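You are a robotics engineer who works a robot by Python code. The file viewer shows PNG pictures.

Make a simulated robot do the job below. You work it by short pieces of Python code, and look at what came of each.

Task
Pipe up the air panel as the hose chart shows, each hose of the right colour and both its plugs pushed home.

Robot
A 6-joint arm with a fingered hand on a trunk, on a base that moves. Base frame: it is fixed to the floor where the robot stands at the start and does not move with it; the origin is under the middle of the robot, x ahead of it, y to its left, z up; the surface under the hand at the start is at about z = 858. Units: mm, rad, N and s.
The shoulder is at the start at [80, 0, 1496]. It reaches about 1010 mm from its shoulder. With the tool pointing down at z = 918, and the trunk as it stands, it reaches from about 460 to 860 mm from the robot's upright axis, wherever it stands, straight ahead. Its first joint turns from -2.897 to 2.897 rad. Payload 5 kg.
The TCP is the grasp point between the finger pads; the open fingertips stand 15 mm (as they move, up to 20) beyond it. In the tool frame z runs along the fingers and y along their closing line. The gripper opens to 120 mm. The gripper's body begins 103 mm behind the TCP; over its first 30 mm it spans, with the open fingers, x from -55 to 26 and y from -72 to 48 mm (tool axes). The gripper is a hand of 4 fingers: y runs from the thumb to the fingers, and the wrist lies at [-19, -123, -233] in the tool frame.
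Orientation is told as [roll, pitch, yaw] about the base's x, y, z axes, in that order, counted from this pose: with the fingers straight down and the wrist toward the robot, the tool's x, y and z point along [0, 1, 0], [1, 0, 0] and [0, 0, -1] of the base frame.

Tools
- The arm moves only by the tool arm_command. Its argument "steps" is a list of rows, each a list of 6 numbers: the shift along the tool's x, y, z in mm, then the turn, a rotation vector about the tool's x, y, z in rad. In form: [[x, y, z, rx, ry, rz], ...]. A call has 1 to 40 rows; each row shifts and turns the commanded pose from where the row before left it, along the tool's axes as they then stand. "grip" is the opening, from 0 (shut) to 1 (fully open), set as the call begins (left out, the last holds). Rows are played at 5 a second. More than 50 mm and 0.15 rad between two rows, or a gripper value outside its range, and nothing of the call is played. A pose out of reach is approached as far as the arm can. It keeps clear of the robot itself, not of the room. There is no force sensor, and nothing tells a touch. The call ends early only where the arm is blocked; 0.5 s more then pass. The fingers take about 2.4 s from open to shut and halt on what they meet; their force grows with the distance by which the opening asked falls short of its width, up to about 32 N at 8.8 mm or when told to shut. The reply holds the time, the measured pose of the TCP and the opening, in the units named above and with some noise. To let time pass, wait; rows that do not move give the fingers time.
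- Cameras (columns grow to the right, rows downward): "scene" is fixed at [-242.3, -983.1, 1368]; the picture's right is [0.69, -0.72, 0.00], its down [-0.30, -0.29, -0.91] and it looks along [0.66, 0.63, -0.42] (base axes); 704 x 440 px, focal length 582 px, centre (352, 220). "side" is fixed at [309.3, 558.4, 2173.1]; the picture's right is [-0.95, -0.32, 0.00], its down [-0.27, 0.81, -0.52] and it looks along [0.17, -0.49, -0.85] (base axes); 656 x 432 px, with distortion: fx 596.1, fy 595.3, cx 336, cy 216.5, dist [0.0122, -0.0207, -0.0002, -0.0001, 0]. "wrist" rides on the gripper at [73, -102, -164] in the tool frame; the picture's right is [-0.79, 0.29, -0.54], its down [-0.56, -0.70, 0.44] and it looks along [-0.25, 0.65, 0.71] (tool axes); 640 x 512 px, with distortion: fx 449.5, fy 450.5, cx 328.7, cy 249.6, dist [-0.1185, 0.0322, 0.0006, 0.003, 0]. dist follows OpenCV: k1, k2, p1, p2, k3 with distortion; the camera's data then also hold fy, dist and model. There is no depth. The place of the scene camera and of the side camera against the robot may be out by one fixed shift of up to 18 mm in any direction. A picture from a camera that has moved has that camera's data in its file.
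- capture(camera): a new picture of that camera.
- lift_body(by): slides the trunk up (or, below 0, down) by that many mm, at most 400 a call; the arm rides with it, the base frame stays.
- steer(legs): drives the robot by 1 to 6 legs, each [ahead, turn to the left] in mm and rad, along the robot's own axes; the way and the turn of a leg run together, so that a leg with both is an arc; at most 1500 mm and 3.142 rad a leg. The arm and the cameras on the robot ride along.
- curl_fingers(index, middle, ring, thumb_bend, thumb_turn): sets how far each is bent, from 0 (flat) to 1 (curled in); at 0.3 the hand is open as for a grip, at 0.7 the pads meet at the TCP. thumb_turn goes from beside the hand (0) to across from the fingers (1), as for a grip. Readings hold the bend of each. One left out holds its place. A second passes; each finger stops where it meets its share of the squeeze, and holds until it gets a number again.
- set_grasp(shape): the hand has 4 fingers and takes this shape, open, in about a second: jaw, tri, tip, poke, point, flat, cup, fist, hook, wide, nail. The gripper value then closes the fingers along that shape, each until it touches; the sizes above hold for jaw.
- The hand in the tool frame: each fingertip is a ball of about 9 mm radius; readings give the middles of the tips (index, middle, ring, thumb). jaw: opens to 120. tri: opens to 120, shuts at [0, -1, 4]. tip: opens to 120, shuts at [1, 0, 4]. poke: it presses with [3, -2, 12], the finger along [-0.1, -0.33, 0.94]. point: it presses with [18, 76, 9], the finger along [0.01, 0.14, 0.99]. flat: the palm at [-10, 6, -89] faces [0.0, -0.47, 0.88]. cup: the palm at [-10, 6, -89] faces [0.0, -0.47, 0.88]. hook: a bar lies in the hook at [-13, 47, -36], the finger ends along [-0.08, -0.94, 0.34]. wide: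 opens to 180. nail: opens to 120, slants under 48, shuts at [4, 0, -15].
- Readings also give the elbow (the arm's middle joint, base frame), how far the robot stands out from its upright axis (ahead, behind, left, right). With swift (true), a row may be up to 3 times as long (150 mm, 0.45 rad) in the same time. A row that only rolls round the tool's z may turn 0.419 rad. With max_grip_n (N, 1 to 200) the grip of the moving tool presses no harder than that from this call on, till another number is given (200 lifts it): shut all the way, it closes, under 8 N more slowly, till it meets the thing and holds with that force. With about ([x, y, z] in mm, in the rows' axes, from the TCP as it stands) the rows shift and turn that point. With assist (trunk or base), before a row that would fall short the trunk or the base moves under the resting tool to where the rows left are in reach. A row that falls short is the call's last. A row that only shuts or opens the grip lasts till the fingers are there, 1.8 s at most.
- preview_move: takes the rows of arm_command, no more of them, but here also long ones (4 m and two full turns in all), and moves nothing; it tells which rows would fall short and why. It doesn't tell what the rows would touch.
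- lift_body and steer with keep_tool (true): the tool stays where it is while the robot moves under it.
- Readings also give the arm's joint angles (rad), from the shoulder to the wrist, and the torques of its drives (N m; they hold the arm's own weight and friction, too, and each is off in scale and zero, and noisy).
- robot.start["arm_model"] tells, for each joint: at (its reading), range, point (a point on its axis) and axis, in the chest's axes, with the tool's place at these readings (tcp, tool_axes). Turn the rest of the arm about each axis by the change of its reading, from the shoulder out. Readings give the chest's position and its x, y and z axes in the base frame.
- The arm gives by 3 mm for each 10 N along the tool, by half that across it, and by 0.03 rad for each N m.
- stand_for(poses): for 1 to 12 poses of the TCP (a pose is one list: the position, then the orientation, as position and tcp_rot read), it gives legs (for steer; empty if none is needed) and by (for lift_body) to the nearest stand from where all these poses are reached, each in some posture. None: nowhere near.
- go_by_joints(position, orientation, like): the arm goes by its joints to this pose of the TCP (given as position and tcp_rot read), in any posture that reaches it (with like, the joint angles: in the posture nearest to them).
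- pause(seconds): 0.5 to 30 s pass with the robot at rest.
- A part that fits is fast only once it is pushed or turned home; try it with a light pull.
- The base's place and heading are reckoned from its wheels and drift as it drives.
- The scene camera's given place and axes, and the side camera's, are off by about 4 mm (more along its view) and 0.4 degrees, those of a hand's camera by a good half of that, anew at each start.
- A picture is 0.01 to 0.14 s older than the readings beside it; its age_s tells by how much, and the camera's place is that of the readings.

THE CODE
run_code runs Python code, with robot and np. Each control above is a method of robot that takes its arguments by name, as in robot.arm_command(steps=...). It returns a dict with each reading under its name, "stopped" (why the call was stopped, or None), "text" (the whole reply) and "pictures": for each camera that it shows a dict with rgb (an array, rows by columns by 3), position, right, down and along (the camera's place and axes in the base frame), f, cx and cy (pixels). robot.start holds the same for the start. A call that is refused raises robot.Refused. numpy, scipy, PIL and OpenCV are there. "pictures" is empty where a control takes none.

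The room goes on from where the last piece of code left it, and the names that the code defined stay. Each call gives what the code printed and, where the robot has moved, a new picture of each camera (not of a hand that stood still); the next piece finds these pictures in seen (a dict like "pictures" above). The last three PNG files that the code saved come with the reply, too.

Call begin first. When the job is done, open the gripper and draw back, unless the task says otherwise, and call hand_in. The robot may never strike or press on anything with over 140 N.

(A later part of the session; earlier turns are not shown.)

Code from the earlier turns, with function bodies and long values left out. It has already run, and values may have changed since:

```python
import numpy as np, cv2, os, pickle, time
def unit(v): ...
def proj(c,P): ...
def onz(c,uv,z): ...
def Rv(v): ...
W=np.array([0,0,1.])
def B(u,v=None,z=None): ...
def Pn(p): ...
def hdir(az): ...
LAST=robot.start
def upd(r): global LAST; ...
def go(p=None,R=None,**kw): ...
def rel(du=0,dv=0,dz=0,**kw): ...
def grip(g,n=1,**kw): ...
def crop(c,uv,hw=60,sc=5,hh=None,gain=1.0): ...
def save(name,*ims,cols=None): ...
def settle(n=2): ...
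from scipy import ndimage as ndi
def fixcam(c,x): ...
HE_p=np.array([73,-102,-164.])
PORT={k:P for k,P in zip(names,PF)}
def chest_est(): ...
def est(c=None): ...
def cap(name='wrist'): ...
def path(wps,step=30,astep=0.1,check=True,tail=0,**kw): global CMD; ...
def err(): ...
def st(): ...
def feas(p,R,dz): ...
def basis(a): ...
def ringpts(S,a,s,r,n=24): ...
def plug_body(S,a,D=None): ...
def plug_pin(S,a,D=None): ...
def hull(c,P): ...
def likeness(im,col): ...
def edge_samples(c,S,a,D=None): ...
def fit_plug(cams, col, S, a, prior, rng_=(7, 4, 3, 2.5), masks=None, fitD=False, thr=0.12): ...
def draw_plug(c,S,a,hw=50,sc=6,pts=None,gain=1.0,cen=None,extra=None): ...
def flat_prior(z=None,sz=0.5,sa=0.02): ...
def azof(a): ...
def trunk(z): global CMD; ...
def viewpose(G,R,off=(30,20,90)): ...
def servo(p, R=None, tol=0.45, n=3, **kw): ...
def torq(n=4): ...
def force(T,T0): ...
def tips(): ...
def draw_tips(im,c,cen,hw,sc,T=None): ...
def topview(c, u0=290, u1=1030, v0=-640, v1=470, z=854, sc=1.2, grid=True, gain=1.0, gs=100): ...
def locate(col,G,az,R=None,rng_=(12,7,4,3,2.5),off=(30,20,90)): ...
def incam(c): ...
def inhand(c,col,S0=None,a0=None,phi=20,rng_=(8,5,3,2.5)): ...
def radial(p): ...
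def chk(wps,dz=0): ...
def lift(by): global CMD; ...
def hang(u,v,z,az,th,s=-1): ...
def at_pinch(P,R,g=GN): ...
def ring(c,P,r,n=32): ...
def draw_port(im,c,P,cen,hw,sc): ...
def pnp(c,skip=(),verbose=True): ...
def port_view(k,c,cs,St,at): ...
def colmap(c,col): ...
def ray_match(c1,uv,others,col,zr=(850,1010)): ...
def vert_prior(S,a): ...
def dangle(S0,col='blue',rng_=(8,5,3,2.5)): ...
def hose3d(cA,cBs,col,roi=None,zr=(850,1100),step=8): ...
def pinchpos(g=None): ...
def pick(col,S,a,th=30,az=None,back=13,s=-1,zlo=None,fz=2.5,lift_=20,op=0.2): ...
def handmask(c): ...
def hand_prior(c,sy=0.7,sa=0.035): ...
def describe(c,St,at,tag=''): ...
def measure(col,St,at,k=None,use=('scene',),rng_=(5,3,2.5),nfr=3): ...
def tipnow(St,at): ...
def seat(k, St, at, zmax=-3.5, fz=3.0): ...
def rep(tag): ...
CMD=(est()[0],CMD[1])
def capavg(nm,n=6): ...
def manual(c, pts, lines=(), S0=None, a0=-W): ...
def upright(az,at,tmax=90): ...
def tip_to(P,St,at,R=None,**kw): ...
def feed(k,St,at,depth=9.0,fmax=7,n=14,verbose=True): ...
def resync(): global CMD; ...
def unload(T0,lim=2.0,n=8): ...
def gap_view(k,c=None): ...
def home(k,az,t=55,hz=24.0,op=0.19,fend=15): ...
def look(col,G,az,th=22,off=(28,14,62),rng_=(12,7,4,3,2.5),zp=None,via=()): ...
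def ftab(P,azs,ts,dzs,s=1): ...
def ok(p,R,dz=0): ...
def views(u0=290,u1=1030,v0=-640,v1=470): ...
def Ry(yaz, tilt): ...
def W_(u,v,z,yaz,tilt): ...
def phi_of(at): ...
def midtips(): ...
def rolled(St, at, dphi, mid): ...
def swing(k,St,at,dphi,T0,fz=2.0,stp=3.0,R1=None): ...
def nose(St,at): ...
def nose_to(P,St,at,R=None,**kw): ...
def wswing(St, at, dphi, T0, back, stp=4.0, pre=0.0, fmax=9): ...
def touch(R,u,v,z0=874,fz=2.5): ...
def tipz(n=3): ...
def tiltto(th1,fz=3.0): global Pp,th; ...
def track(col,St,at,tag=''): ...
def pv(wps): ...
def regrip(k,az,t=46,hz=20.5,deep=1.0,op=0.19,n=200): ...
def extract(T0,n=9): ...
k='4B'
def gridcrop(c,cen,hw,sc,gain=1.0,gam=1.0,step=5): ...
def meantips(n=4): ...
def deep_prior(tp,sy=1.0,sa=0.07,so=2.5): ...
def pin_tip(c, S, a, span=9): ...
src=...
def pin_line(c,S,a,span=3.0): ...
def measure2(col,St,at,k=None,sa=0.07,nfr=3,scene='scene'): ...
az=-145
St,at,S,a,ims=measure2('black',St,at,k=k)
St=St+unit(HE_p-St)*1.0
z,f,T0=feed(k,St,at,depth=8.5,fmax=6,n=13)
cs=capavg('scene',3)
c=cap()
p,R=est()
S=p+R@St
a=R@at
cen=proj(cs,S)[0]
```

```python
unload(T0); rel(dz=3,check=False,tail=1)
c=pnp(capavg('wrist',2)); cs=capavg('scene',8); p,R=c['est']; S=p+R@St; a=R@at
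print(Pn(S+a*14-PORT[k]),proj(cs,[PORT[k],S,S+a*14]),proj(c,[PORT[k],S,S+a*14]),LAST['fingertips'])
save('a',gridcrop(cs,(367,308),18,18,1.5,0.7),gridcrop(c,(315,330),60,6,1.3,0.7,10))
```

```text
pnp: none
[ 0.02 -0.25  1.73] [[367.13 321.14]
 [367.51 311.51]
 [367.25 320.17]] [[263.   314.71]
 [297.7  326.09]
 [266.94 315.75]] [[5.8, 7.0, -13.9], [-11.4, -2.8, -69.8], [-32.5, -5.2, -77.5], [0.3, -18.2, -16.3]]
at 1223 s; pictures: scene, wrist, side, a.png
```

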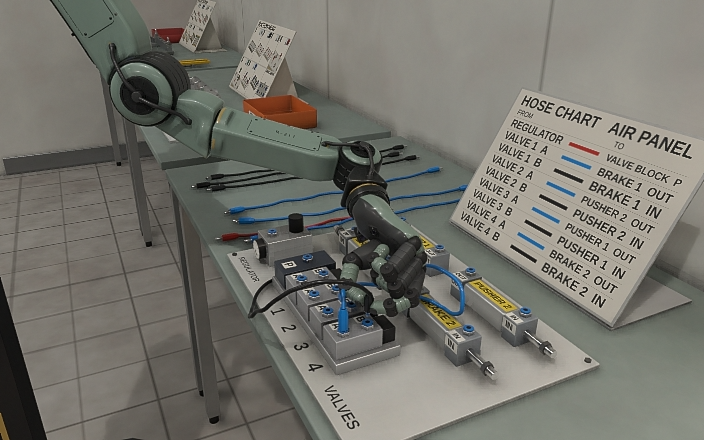

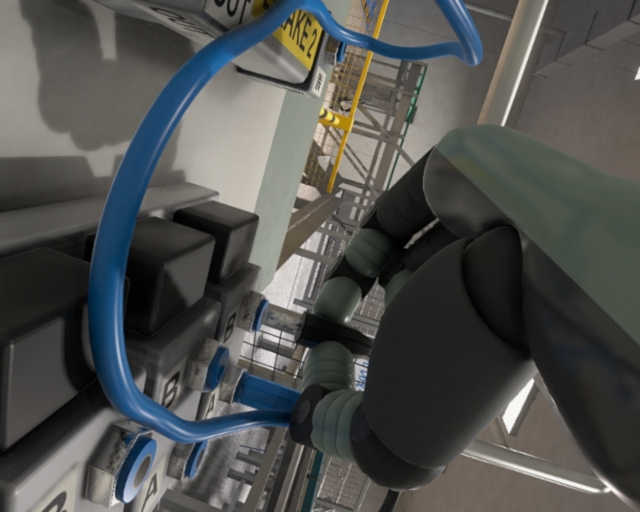

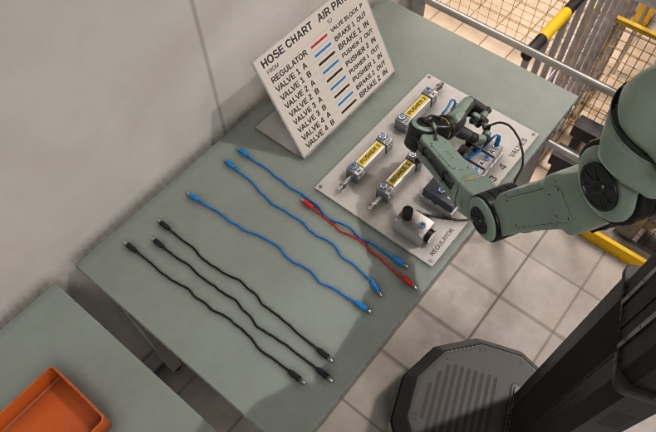

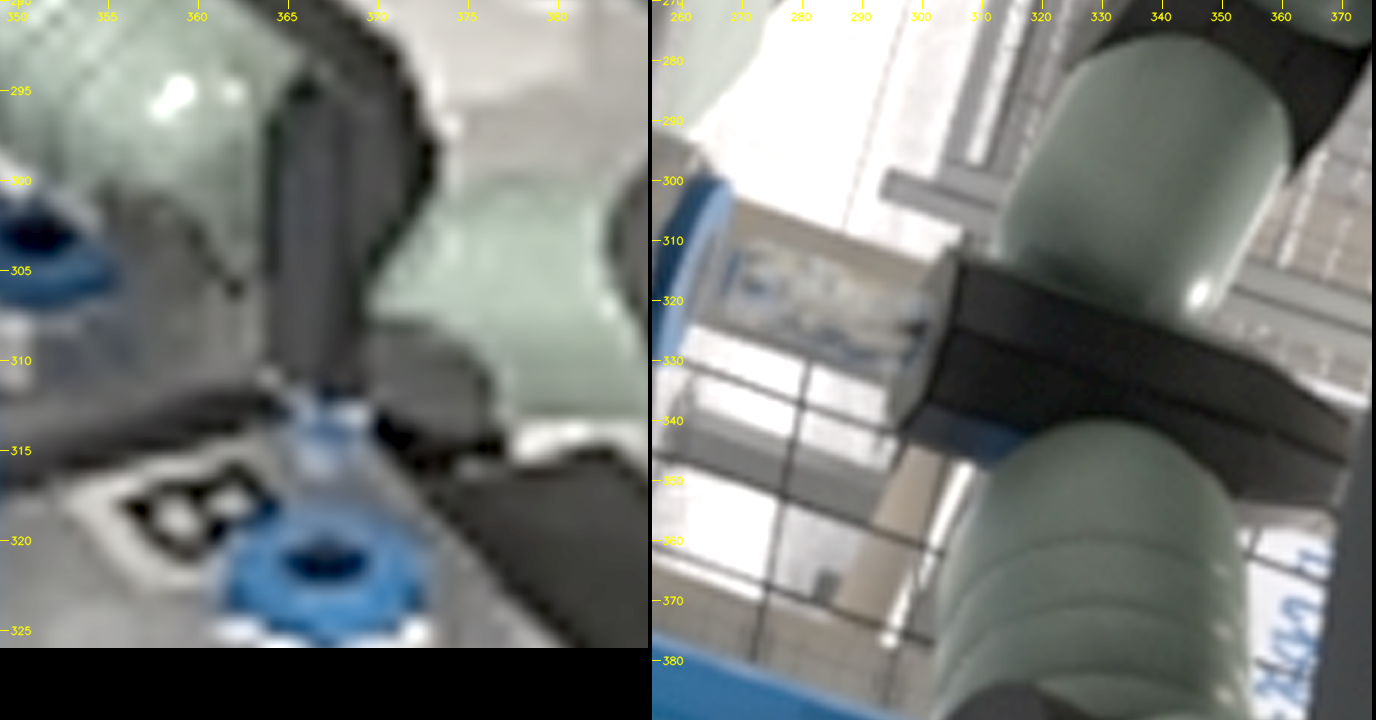

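```python
St,at,S,a=manual(c,[(c,14,(267,315.5)),(c,0,(299.7,327.2)),(cs,14,(367.2,317.3)),(cs,0,(367.5,309.6))],[(c,(368,347.3)),(cs,(368.3,297))],S0=PORT[k]+[0,0,16])
print(Pn(S+a*14-PORT[k]),Pn(a),np.linalg.norm(S-c['position']))
cen=np.array([367,308.]); save('a',draw_plug(cs,S,a,22,12,cen=cen,gain=1.8),draw_plug(c,S,a,65,4,cen=(320,325),gain=1.8))
```

```text
res [ 0.4  0.7 -0.4 -1.  -0.2 -0.  -0.  -0.2 -0.3  0. ]
manual S [ 16.27  -6.8  -10.44] phi 19.7 yaw -5.8 grip 14.1 off [-0.02 -0.67 -0.15] w 1.9
[2.23 4.71 2.8 ] [ 0.03  0.13 -0.99] 190.8155832544628
at 1223 s; pictures: a.png
```

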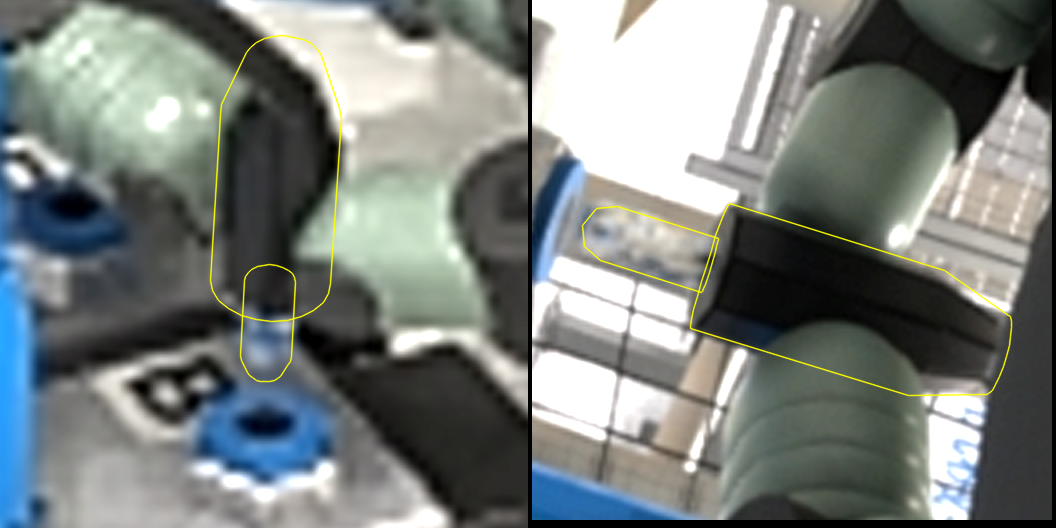

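```python
src='''
def plumb(at,frac=1.0):
    a=est()[1]@at; w=np.cross(a,-W); return Rv(unit(w)*np.arcsin(np.linalg.norm(w))*frac)@CMD[1]
'''
open('lib29.py','w').write(src); exec(src)
resync(); tip_to(PORT[k]+[0,0,3.5],St,at,plumb(at,0.85),step=4,astep=0.05,tail=1)
e=PORT[k]+[0,0,3]-tipnow(St,at); go(CMD[0]+e*0.8,check=False,tail=1)
cs0=capavg('scene',3); i0=gridcrop(cs0,(367,308),18,12,1.5,0.7)
z,f,T0=feed(k,St,at,depth=8.5,fmax=6,n=12)
cs=capavg('scene',3); c=cap()
save('a',i0,np.clip(gap_view(k,c)*1.6,0,255).astype(np.uint8),gridcrop(cs,(367,308),18,12,1.5,0.7))
```

```text
feed z:F 0.9:-0.2 -0.4:0.5 -0.6:2.5 -1.2:5.1 last F [ 0.07 -1.77  5.07] xy [-0.46 -0.07]
at 1232 s; pictures: scene, wrist, side, a.png
```

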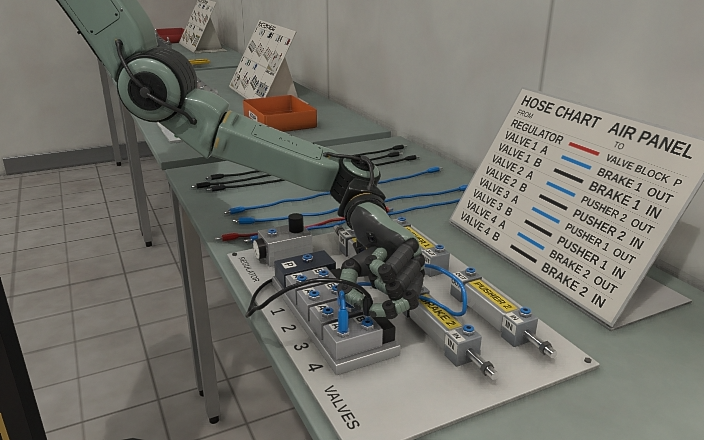

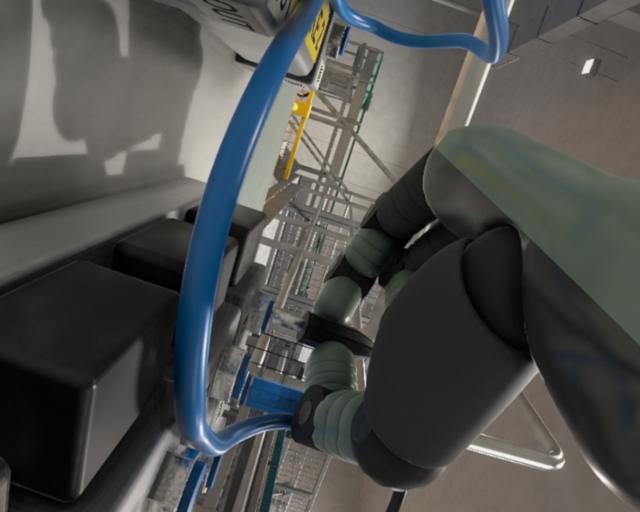

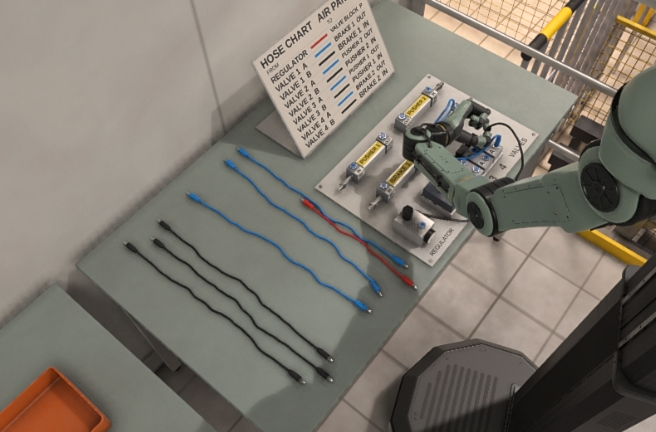

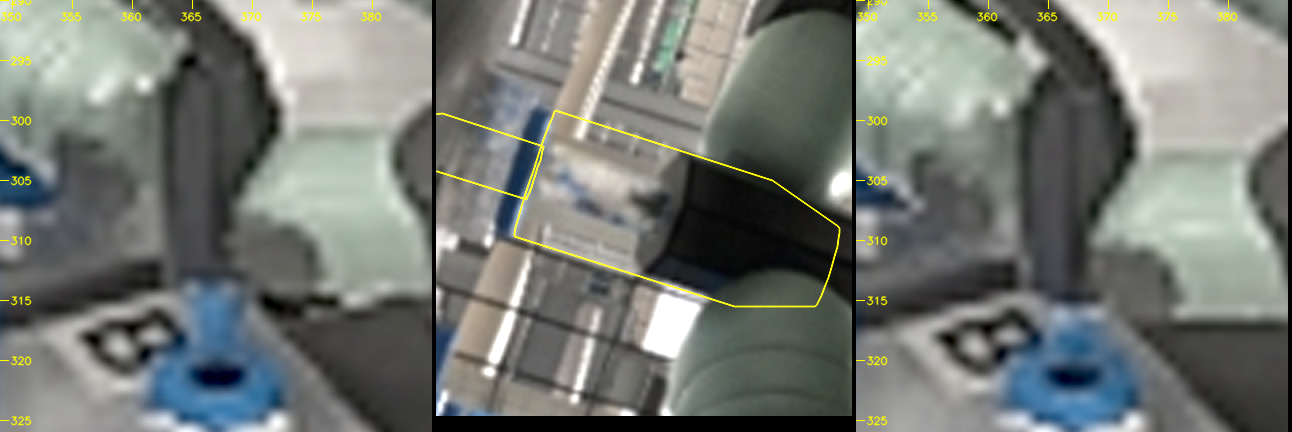

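```python
Gt=St-at*14; fw=hdir(-114)
def gp(): p,R=est(); return Pn(p+R@Gt-PORT[k])
unload(T0); rel(dz=3,check=False); resync(); print(gp())
go(CMD[0]+fw*5.3,check=False,tail=1); T0=torq(4); print(gp())
for i in range(8):
    rel(dz=-1.2,check=False); f=force(torq(2),T0); print(gp(),f)
    if f[2]>2.2: break
cs=capavg('scene',3); c=cap()
save('a',np.clip(gap_view(k,c)*1.6,0,255).astype(np.uint8),gridcrop(cs,(367,308),18,12,1.5,0.7))
```

```text
[-2.06 -0.96 30.9 ]
[-2.9  -4.66 30.44]
[-2.76 -5.36 29.41] [0.39 0.79 0.41]
[-3.17 -5.22 28.43] [ 0.11 -0.28  0.08]
[-2.03 -5.62 27.53] [0.37 0.24 0.38]
[-2.52 -5.4  25.98] [0.28 0.47 1.01]
[-1.96 -4.76 25.43] [-0.27 -0.28  1.4 ]
[-2.12 -5.11 24.71] [-1.15 -1.94  2.78]
at 1246 s; pictures: scene, wrist, side, a.png
```

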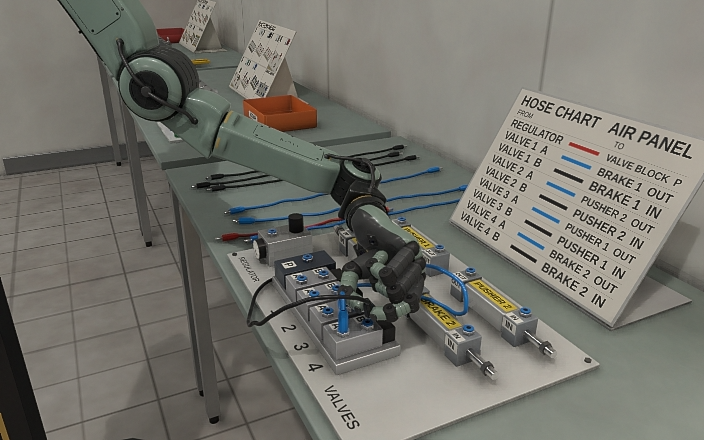

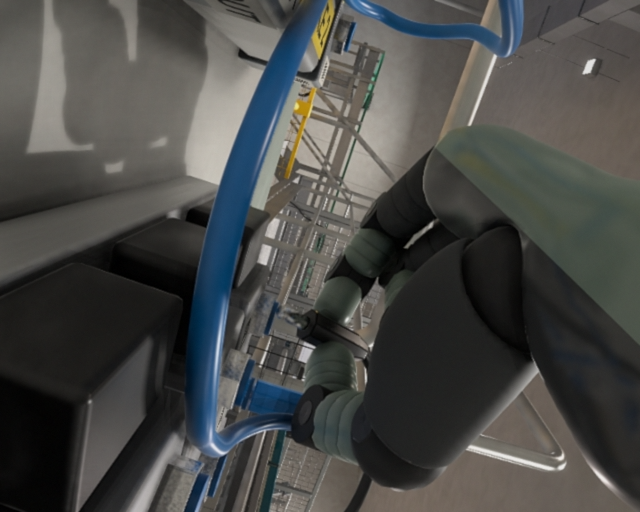

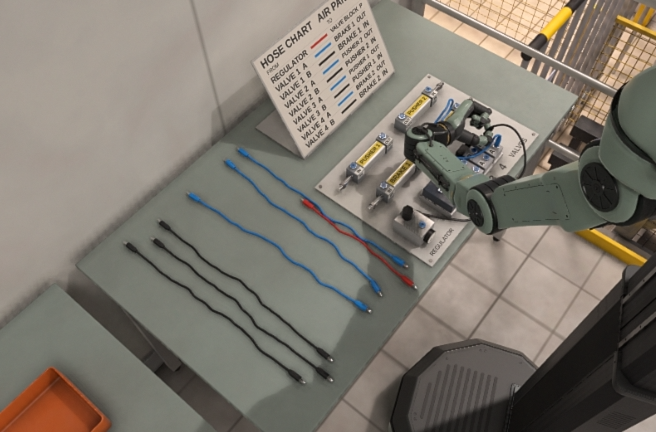

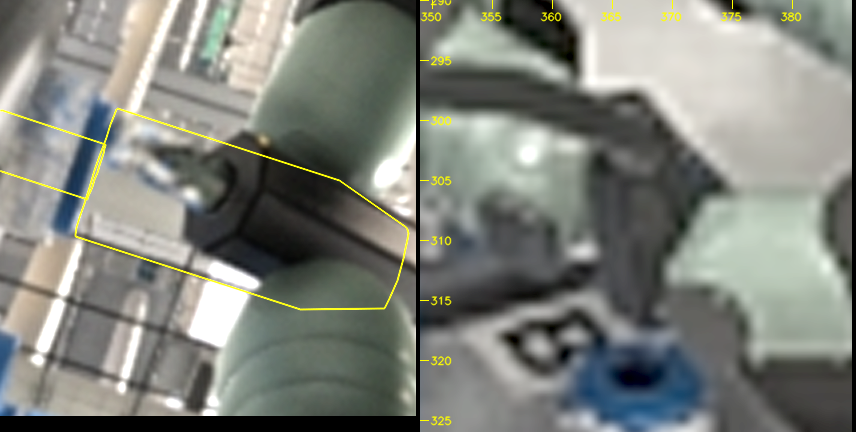

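```python
grip(0,max_grip_n=13); resync()
w=[(CMD[0]+B(3,0,40),CMD[1]),W_(450,-380,1050,-45,45),W_(500,-200,1080,-25,10),W_(540,60,1020,0,-15),W_(560,250,930,0,-15),W_(560,258,880,0,-15)]
chk(w); path(w,step=22,astep=0.09,tail=2); st()
```

```text
sim err 0.0 margin 0.44 jump 0.19 [-0.04  0.05  1.47 -0.05 -0.83  0.5 ]
t 1257.3 P [562.06 257.94 863.8 ] err [-1.24 -0.34  0.29] [ 0.12  0.55 -0.  ] w 2.0 q [-0.04  0.05  1.47 -0.05 -0.83  0.5 ] chz 1547.2
at 1257 s; pictures: scene, wrist, side
```

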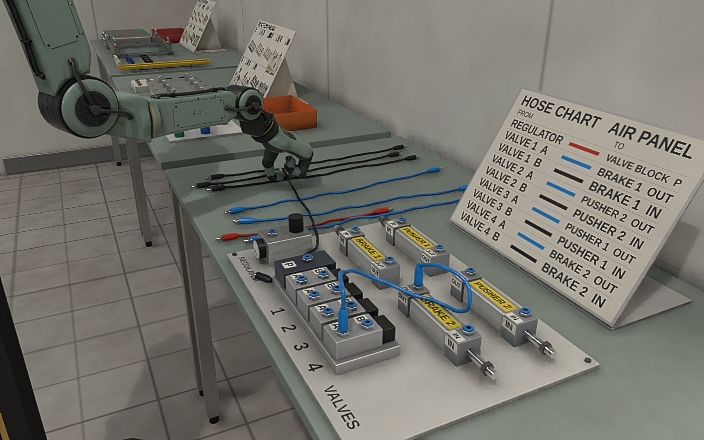

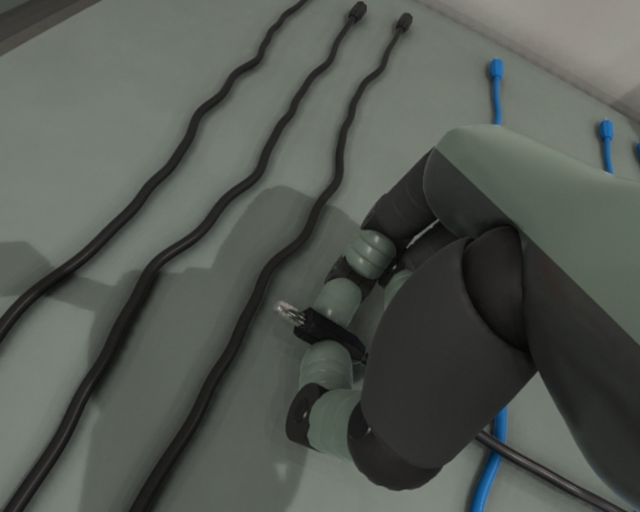

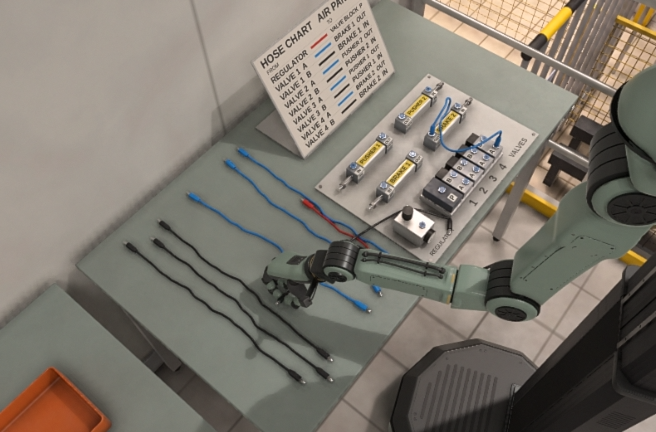

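```python
T0=torq(3); rel(dz=-12,step=5,check=False)
for i in range(8):
    rel(dz=-1.4,check=False); f=force(torq(2),T0)
    if f[2]>2.5: break
print(pinchpos()[2],f)
grip(0.2,max_grip_n=200); settle(2); resync(); rel(dz=25,step=10,check=False); rel(dz=75,step=25)
upd(robot.set_grasp(shape='tri'))
for g in (0.5,0.3,0.2,0.12,0.06,0.0):
    grip(g,max_grip_n=200 if g else 5); r=settle(2); print(g,r['gripper_width'],r['fingertips'],r['bend'])
grip(0.12,max_grip_n=200)
cs=capavg('scene',3); save('a',crop(cs,proj(cs,CMD[0]+[0,0,40])[0],55,6,gain=1.5))
```

```text
864.5424924390289 [-1.62 -1.19  2.96]
0.5 58.8 [[10.7, 38.7, 4.4], [-11.7, 39.3, 4.8], [-33.4, -7.8, -64.7], [0.0, -40.1, 3.7]] [0.5, 0.5, 0.95, 0.5, 1.0]
0.3 35.1 [[11.8, 27.3, 5.0], [-11.0, 27.1, 4.1], [-33.1, -7.8, -66.1], [0.0, -27.9, 4.6]] [0.58, 0.58, 0.95, 0.59, 1.0]
0.2 22.7 [[10.8, 20.8, 4.1], [-12.3, 19.5, 4.8], [-32.9, -7.5, -65.4], [-0.1, -22.8, 4.1]] [0.62, 0.62, 0.95, 0.62, 1.0]
0.12 14.3 [[11.2, 15.6, 5.8], [-12.0, 15.6, 4.1], [-33.0, -8.4, -64.4], [0.3, -17.2, 2.3]] [0.64, 0.66, 0.95, 0.65, 1.0]
0.06 7.4 [[10.4, 12.0, 4.3], [-11.5, 13.4, 5.0], [-33.0, -8.1, -65.5], [0.6, -12.6, 2.5]] [0.68, 0.68, 0.95, 0.68, 1.0]
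0.0 0.2 [[11.3, 6.6, 3.8], [-10.8, 5.8, 4.1], [-33.0, -7.2, -75.7], [0.5, -4.7, 3.3]] [0.7, 0.71, 1.0, 0.7, 1.0]
at 1280 s; pictures: scene, wrist, side, a.png
```

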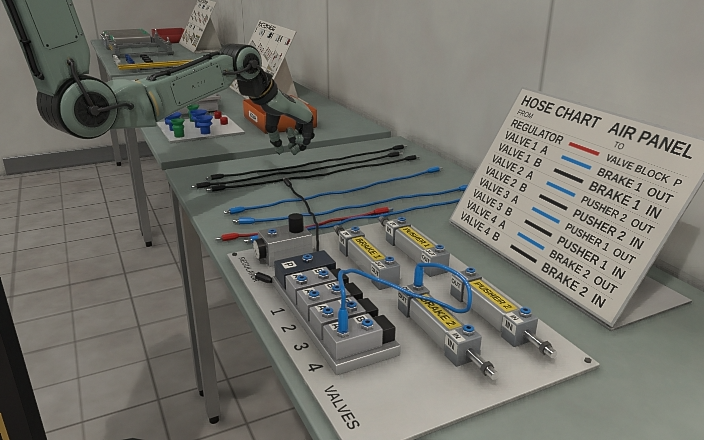

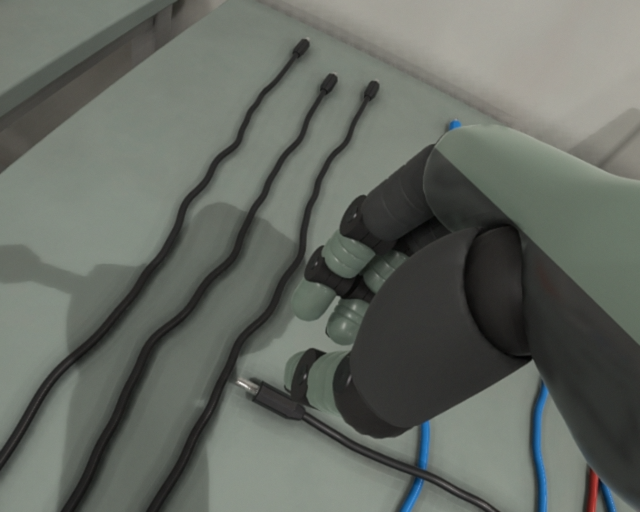

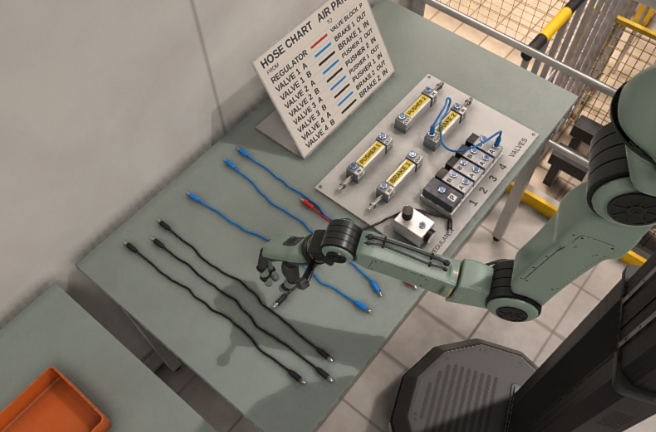

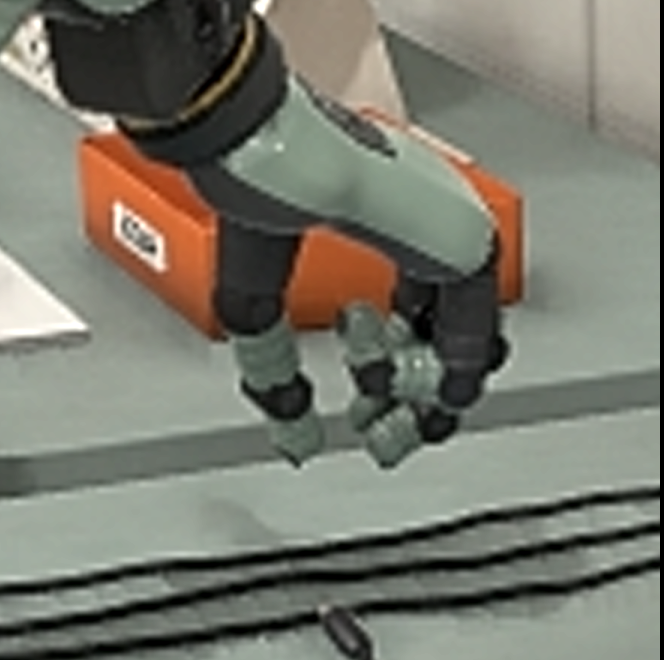

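```python
cd=cap('side'); P1=onz(cd,(281,299),856.5); P2=onz(cd,(276,305.5),856.5); print(Pn(P1),Pn(P2))
upd(robot.set_grasp(shape='nail')); grip(0.2,max_grip_n=200)
c=cap(); G=onz(c,(277,400),856.5); T=onz(c,(238,381),856.5); print(Pn(G),azof(T-G))
S,a,im,c=look('black',G,azof(T-G),th=14)
save('a',im)
```

```text
[563.01 256.38 856.5 ] [561.23 276.39 856.5 ]
[564.42 258.44 856.5 ] 88.42089873582393
sim err 0.0 margin 0.85 jump 0.11 [-0.06  0.06  1.39 -0.12 -0.78  0.58]
plug [564.59 271.69 856.33] 86.1 74 74 0.33
at 1284 s; pictures: scene, wrist, side, a.png
```

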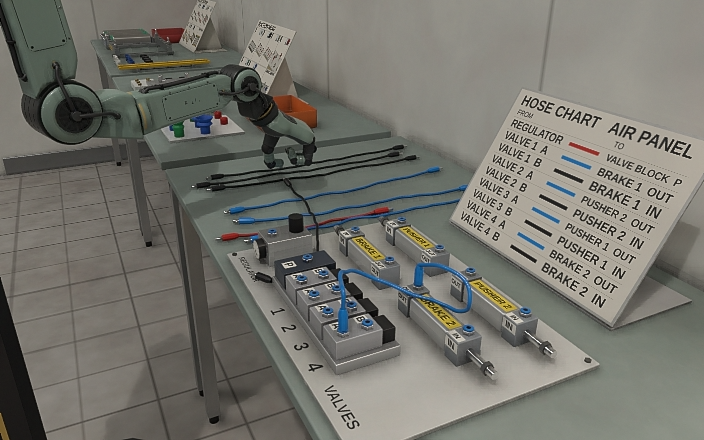

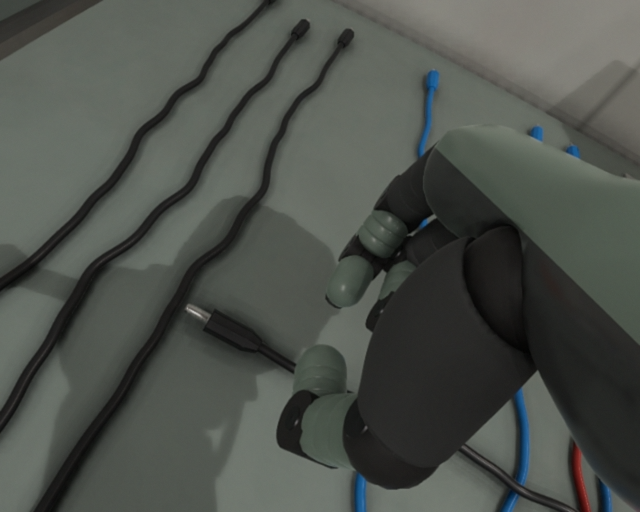

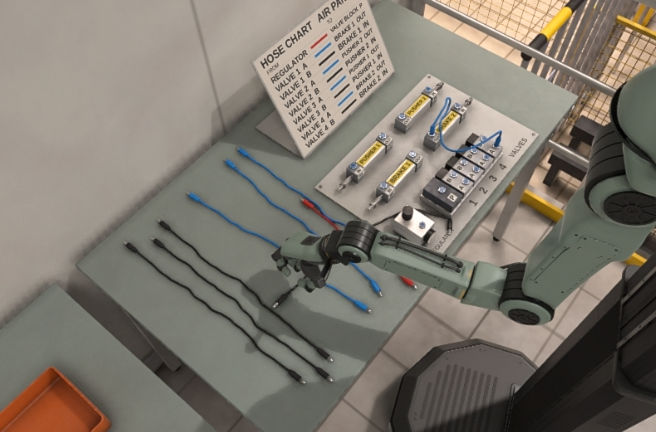

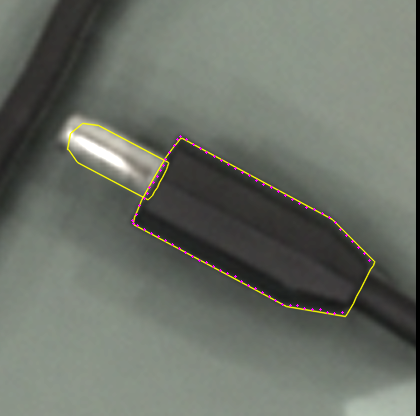

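```python
ims=pick('black',S,a,th=14,back=15)
grip(0,max_grip_n=11)
St,at=rolled(np.array([18.5,-2.7,-9.0]),np.array([1,-0.035,0.]),12,midtips())
St,at,im=track('black',St,at); ims.append(im)
up=[W_(560,200,980,0,-25),W_(540,60,1150,0,-60),W_(500,-90,1320,5,-88),W_(460,-160,1430,10,-98),W_(460,-160,1520,10,-100)]
chk(up); path(up,step=22,astep=0.08,tail=3)
St,at,im=track('black',St,at); ims.append(im); save('a',*ims)
```

```text
down: pinch-plug [0.46 0.45 4.81] F [ 0.11 -0.88  4.46]
w 9.4 F [-0.16 -0.45  3.52]
 t1301.8 n49 rms0.46 S [17.89 -2.04 -9.23] phi 8.5 yaw -1.9 grip 14.9 off [-0.67 -0.33  4.44] w 7.0
sim err 0.0 margin 0.14 jump 0.12 [ 1.29  0.59  1.82  2.01 -1.76  1.03]
 t1311.0 n49 rms0.52 S [ 18.12  -2.17 -10.47] phi 4.1 yaw -1.9 grip 14.0 off [-0.27 -0.1   3.76] w 7.3
at 1312 s; pictures: scene, wrist, side, a.png
```

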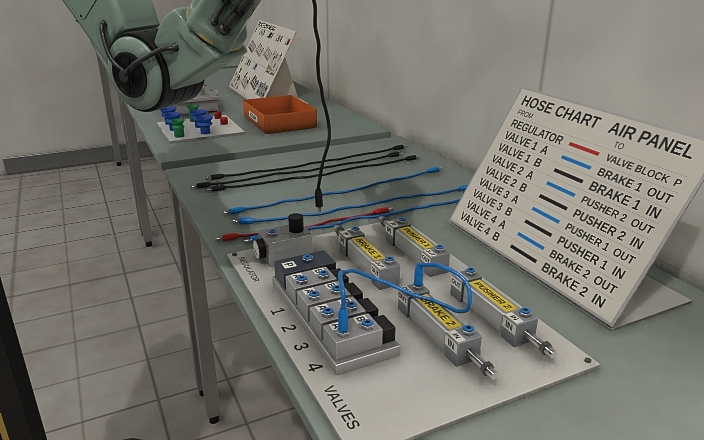

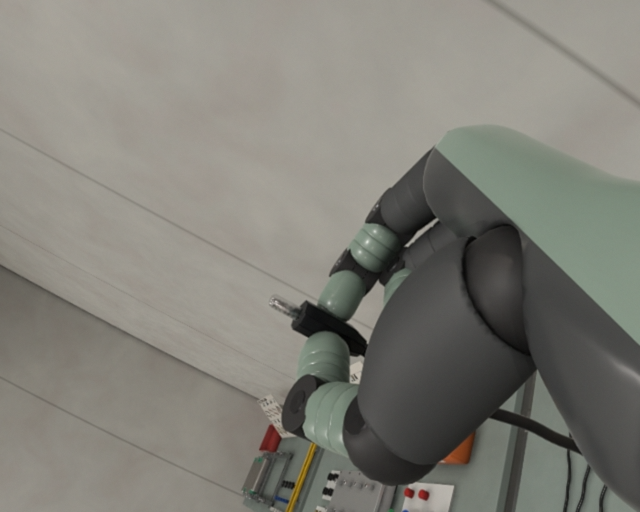

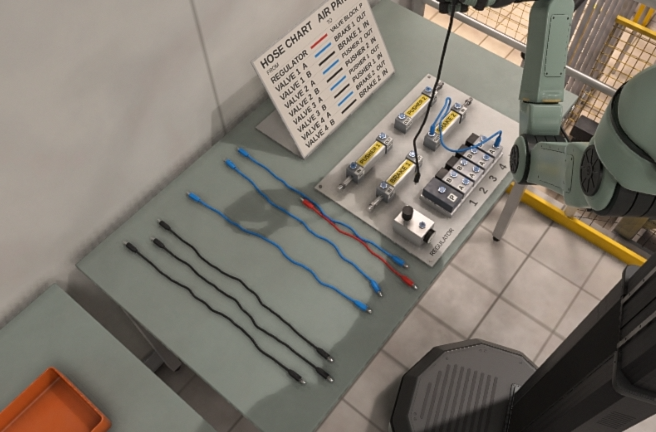

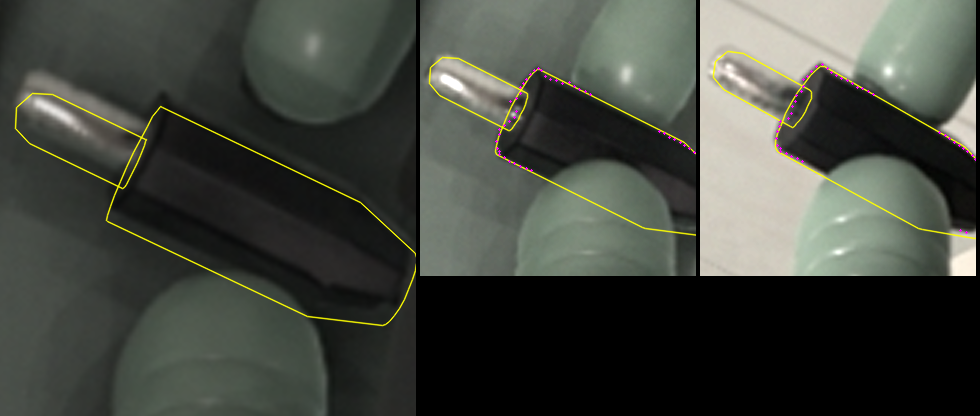

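```python
w=[W_(502,36,1510,5,-98),W_(502,36,1435,5,-98)]; chk(w); path(w,step=14,tail=14)
lay=[W_(502,34,1404,5,-98),W_(500,-25,1368,0,-92),W_(505,-105,1295,0,-78),W_(515,-165,1205,-5,-45),W_(510,-200,1115,-25,-10),W_(490,-235,1030,-50,20),W_(470,-250,985,-50,45)]
chk(lay); path(lay[:1],step=7,tail=1); path(lay[1:5],step=20,astep=0.09,tail=1); ims=[]
St,at,im=track('black',St,at); ims.append(im)
path(lay[5:],step=18,astep=0.08,tail=1); St,at,im=track('black',St,at); ims.append(im); save('a',*ims)
```

```text
sim err 0.0 margin 0.29 jump 0.07 [ 0.93  0.23  2.16  1.66 -1.5   0.9 ]
sim err 0.0 margin 0.12 jump 0.12 [ 0.58  0.13  1.57 -0.95 -1.5   0.33]
 t1329.0 n46 rms0.51 S [ 18.16  -2.45 -12.89] phi -5.0 yaw -1.6 grip 14.0 off [ 0.35 -0.21  4.1 ] w 7.1
 t1334.1 n42 rms0.43 S [ 18.44  -2.79 -15.45] phi -16.0 yaw -2.1 grip 13.9 off [ 1.17 -0.43  4.15] w 6.9
at 1335 s; pictures: scene, wrist, side, a.png
```

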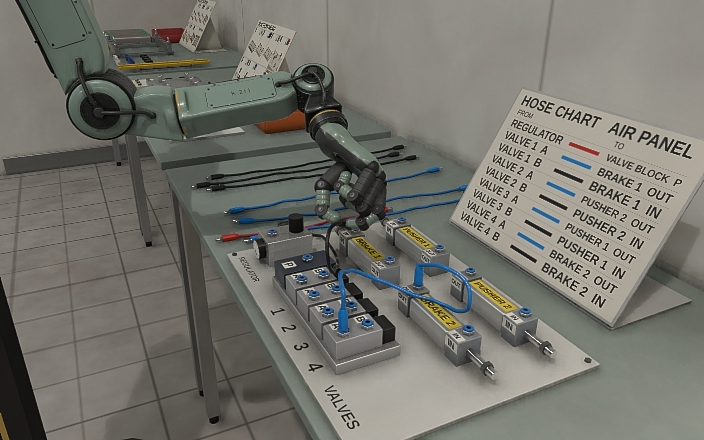

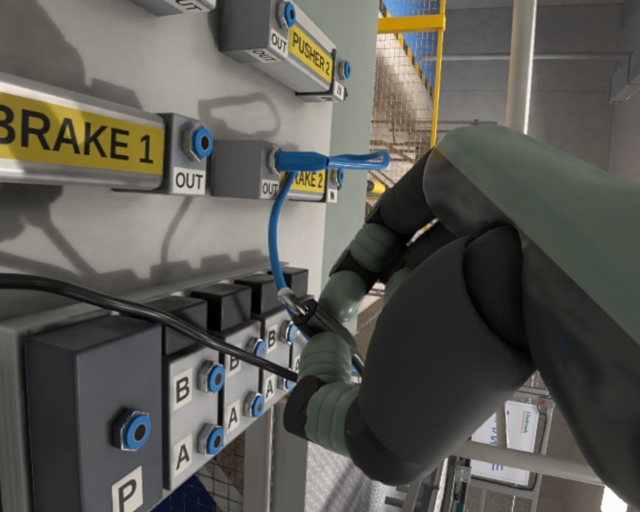

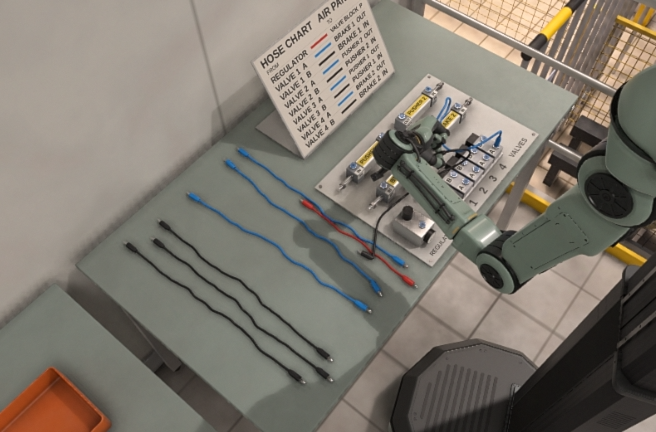

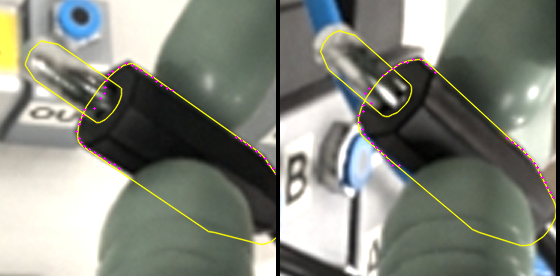

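```python
up=[W_(510,-200,1115,-25,-10),W_(520,-150,1215,-5,-50),W_(520,-70,1340,0,-88),W_(530,0,1470,0,-115),W_(830,120,1470,0,-115)]
chk(up); path(up[:4],step=22,astep=0.1); path(up[4:],step=15,tail=12)
St,at,im=track('black',St,at); save('a',im)
lay=[W_(830,120,1404,0,-110),W_(785,85,1365,10,-100),W_(715,30,1285,20,-95),W_(645,-25,1170,30,-85),W_(590,-70,1060,30,-60),W_(570,-90,1010,30,-10),W_(560,-110,1000,25,40),W_(553,-130,990,20,80)]
for i in (1,3,5,8): chk(lay[:i])
```

```text
sim err 0.0 margin 0.15 jump 0.13 [ 0.5   0.76  1.15  1.76 -0.96  0.46]
 t1353.0 n50 rms0.49 S [18.1  -2.47 -5.99] phi 11.3 yaw -1.1 grip 15.4 off [-1.34 -0.38  6.66] w 4.9
sim err 0.0 margin 0.98 jump 0.05 [ 0.51  0.74  1.05  1.77 -1.02  0.3 ]
sim err 0.0 margin 0.36 jump 0.11 [ 0.73  0.75  0.84  1.64 -1.65  0.07]
sim err 1337.3 margin 0.00 jump 2.19 [ 0.82  2.16  0.03  1.46 -2.01 -3.  ]
sim err 1463.5 margin 0.00 jump 2.19 [ 1.16  2.16  0.03  2.21 -1.93 -3.  ]
at 1354 s; pictures: scene, wrist, side, a.png
```

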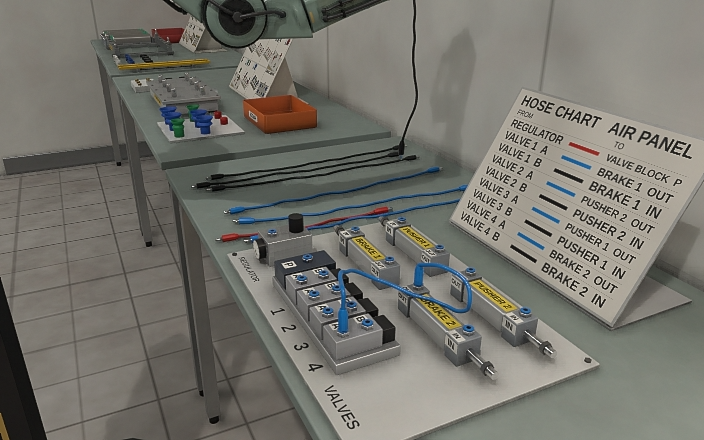

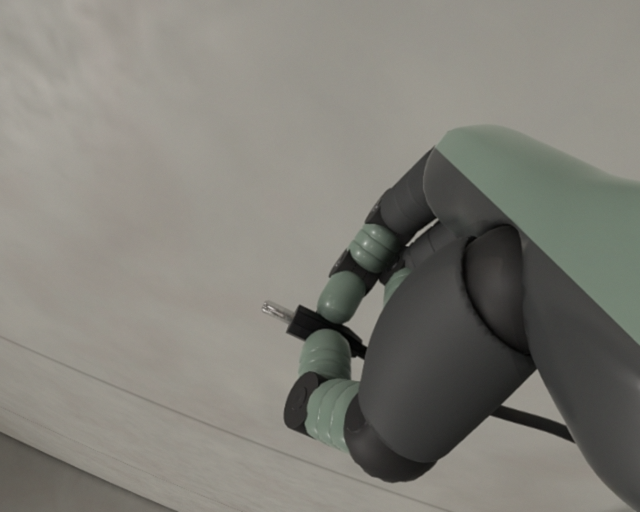

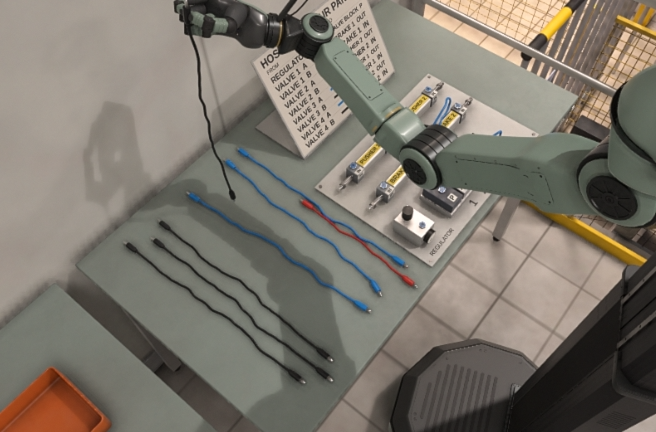

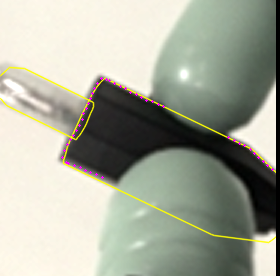

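```python
lay=[W_(830,120,1404,0,-110),W_(785,85,1365,0,-100),W_(715,35,1285,0,-88),W_(645,-15,1170,5,-62),W_(590,-55,1060,15,-30),W_(570,-80,1010,20,5),W_(560,-110,995,20,45),W_(553,-130,985,15,78)]
print([chk(lay[:i]) for i in (4,6,8)])
assert chk(lay); ims=[]
path(lay[:1],step=8,tail=1); path(lay[1:6],step=20,astep=0.09,tail=1)
St,at,im=track('black',St,at); ims.append(im)
path(lay[6:],step=18,astep=0.09,tail=1); St,at,im=track('black',St,at); ims.append(im); save('a',*ims)
```

```text
sim err 0.0 margin 0.43 jump 0.07 [ 0.85  0.41  1.46  1.17 -1.57  0.01]
sim err 0.0 margin 0.37 jump 0.08 [ 0.73  0.1   1.82  0.36 -1.38 -0.73]
sim err 0.0 margin 0.37 jump 0.22 [ 0.31 -0.15  1.58 -1.48 -0.68  0.14]
[np.True_, np.True_, np.True_]
sim err 0.0 margin 0.37 jump 0.22 [ 0.31 -0.15  1.58 -1.48 -0.68  0.14]
 t1364.5 n51 rms0.76 S [19.28 -2.86 -6.03] phi 14.5 yaw -2.5 grip 16.9 off [-1.41 -0.33  5.41] w 4.2
 t1367.8 n52 rms0.43 S [19.3  -3.5  -6.76] phi 6.0 yaw -2.5 grip 16.3 off [-0.73 -0.42  6.77] w 4.4
at 1368 s; pictures: scene, wrist, side, a.png
```

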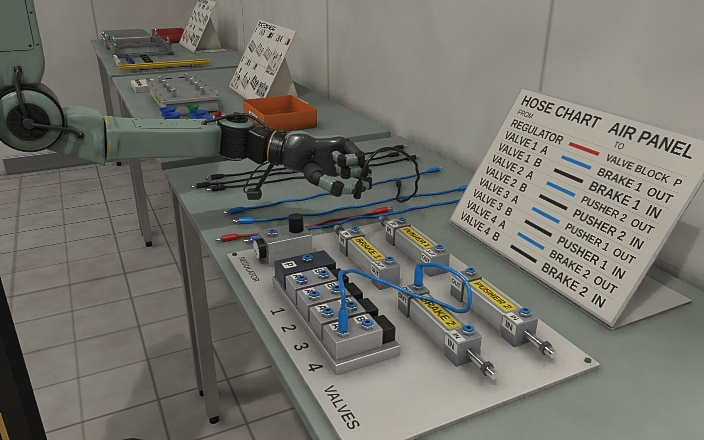

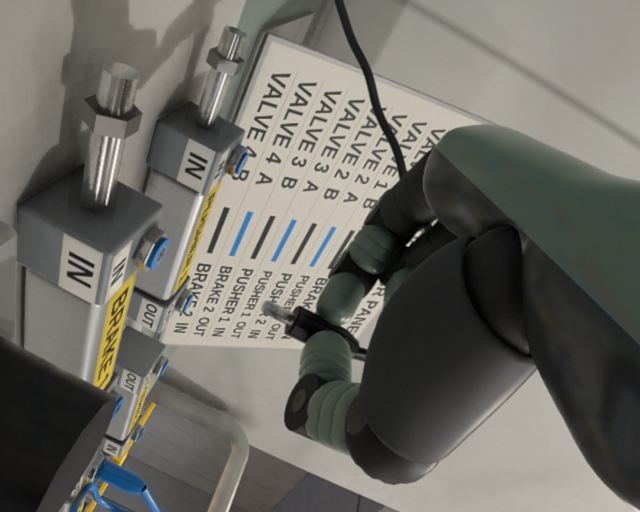

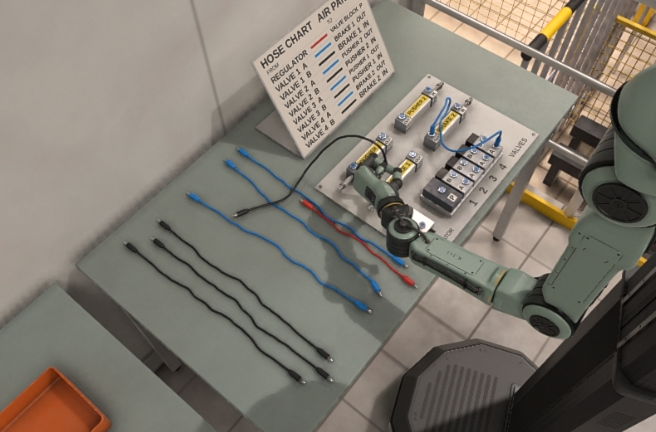

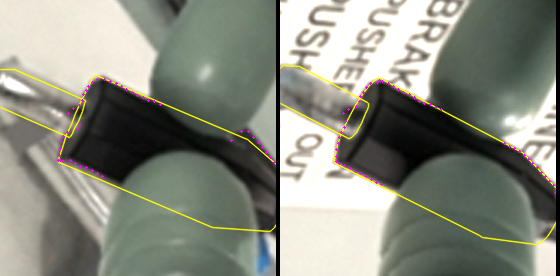

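```python
k='B1IN'; az=-90
R=upright(az,at,84); p=PORT[k]+[0,0,16]-R@(St+at*14)
w=[(p+[0,0,30],R),(p,R)]
chk(w); path(w,step=12,astep=0.08,tail=2)
St,at,S,a,ims=measure2('black',St,at,k=k,sa=0.035)
save('a',*ims)
```

```text
sim err 0.0 margin 0.91 jump 0.13 [ 0.19  0.03  1.21 -1.68 -1.09  0.45]
m2 n50 rms0.33 tipq12 lineq63(0.9) res[-0.2 -0.6  0.3 -0.2] S [18.98 -3.6  -6.83] phi 5.3 yaw -3.8 grip 15.7 off [-0.73 -0.81  7.29] w 4.9
   tip-port [-0.56 -0.85 16.34] axis [-0.02  0.01 -1.  ] moved [-1.09  1.84 -0.04]
at 1370 s; pictures: scene, wrist, side, a.png
```

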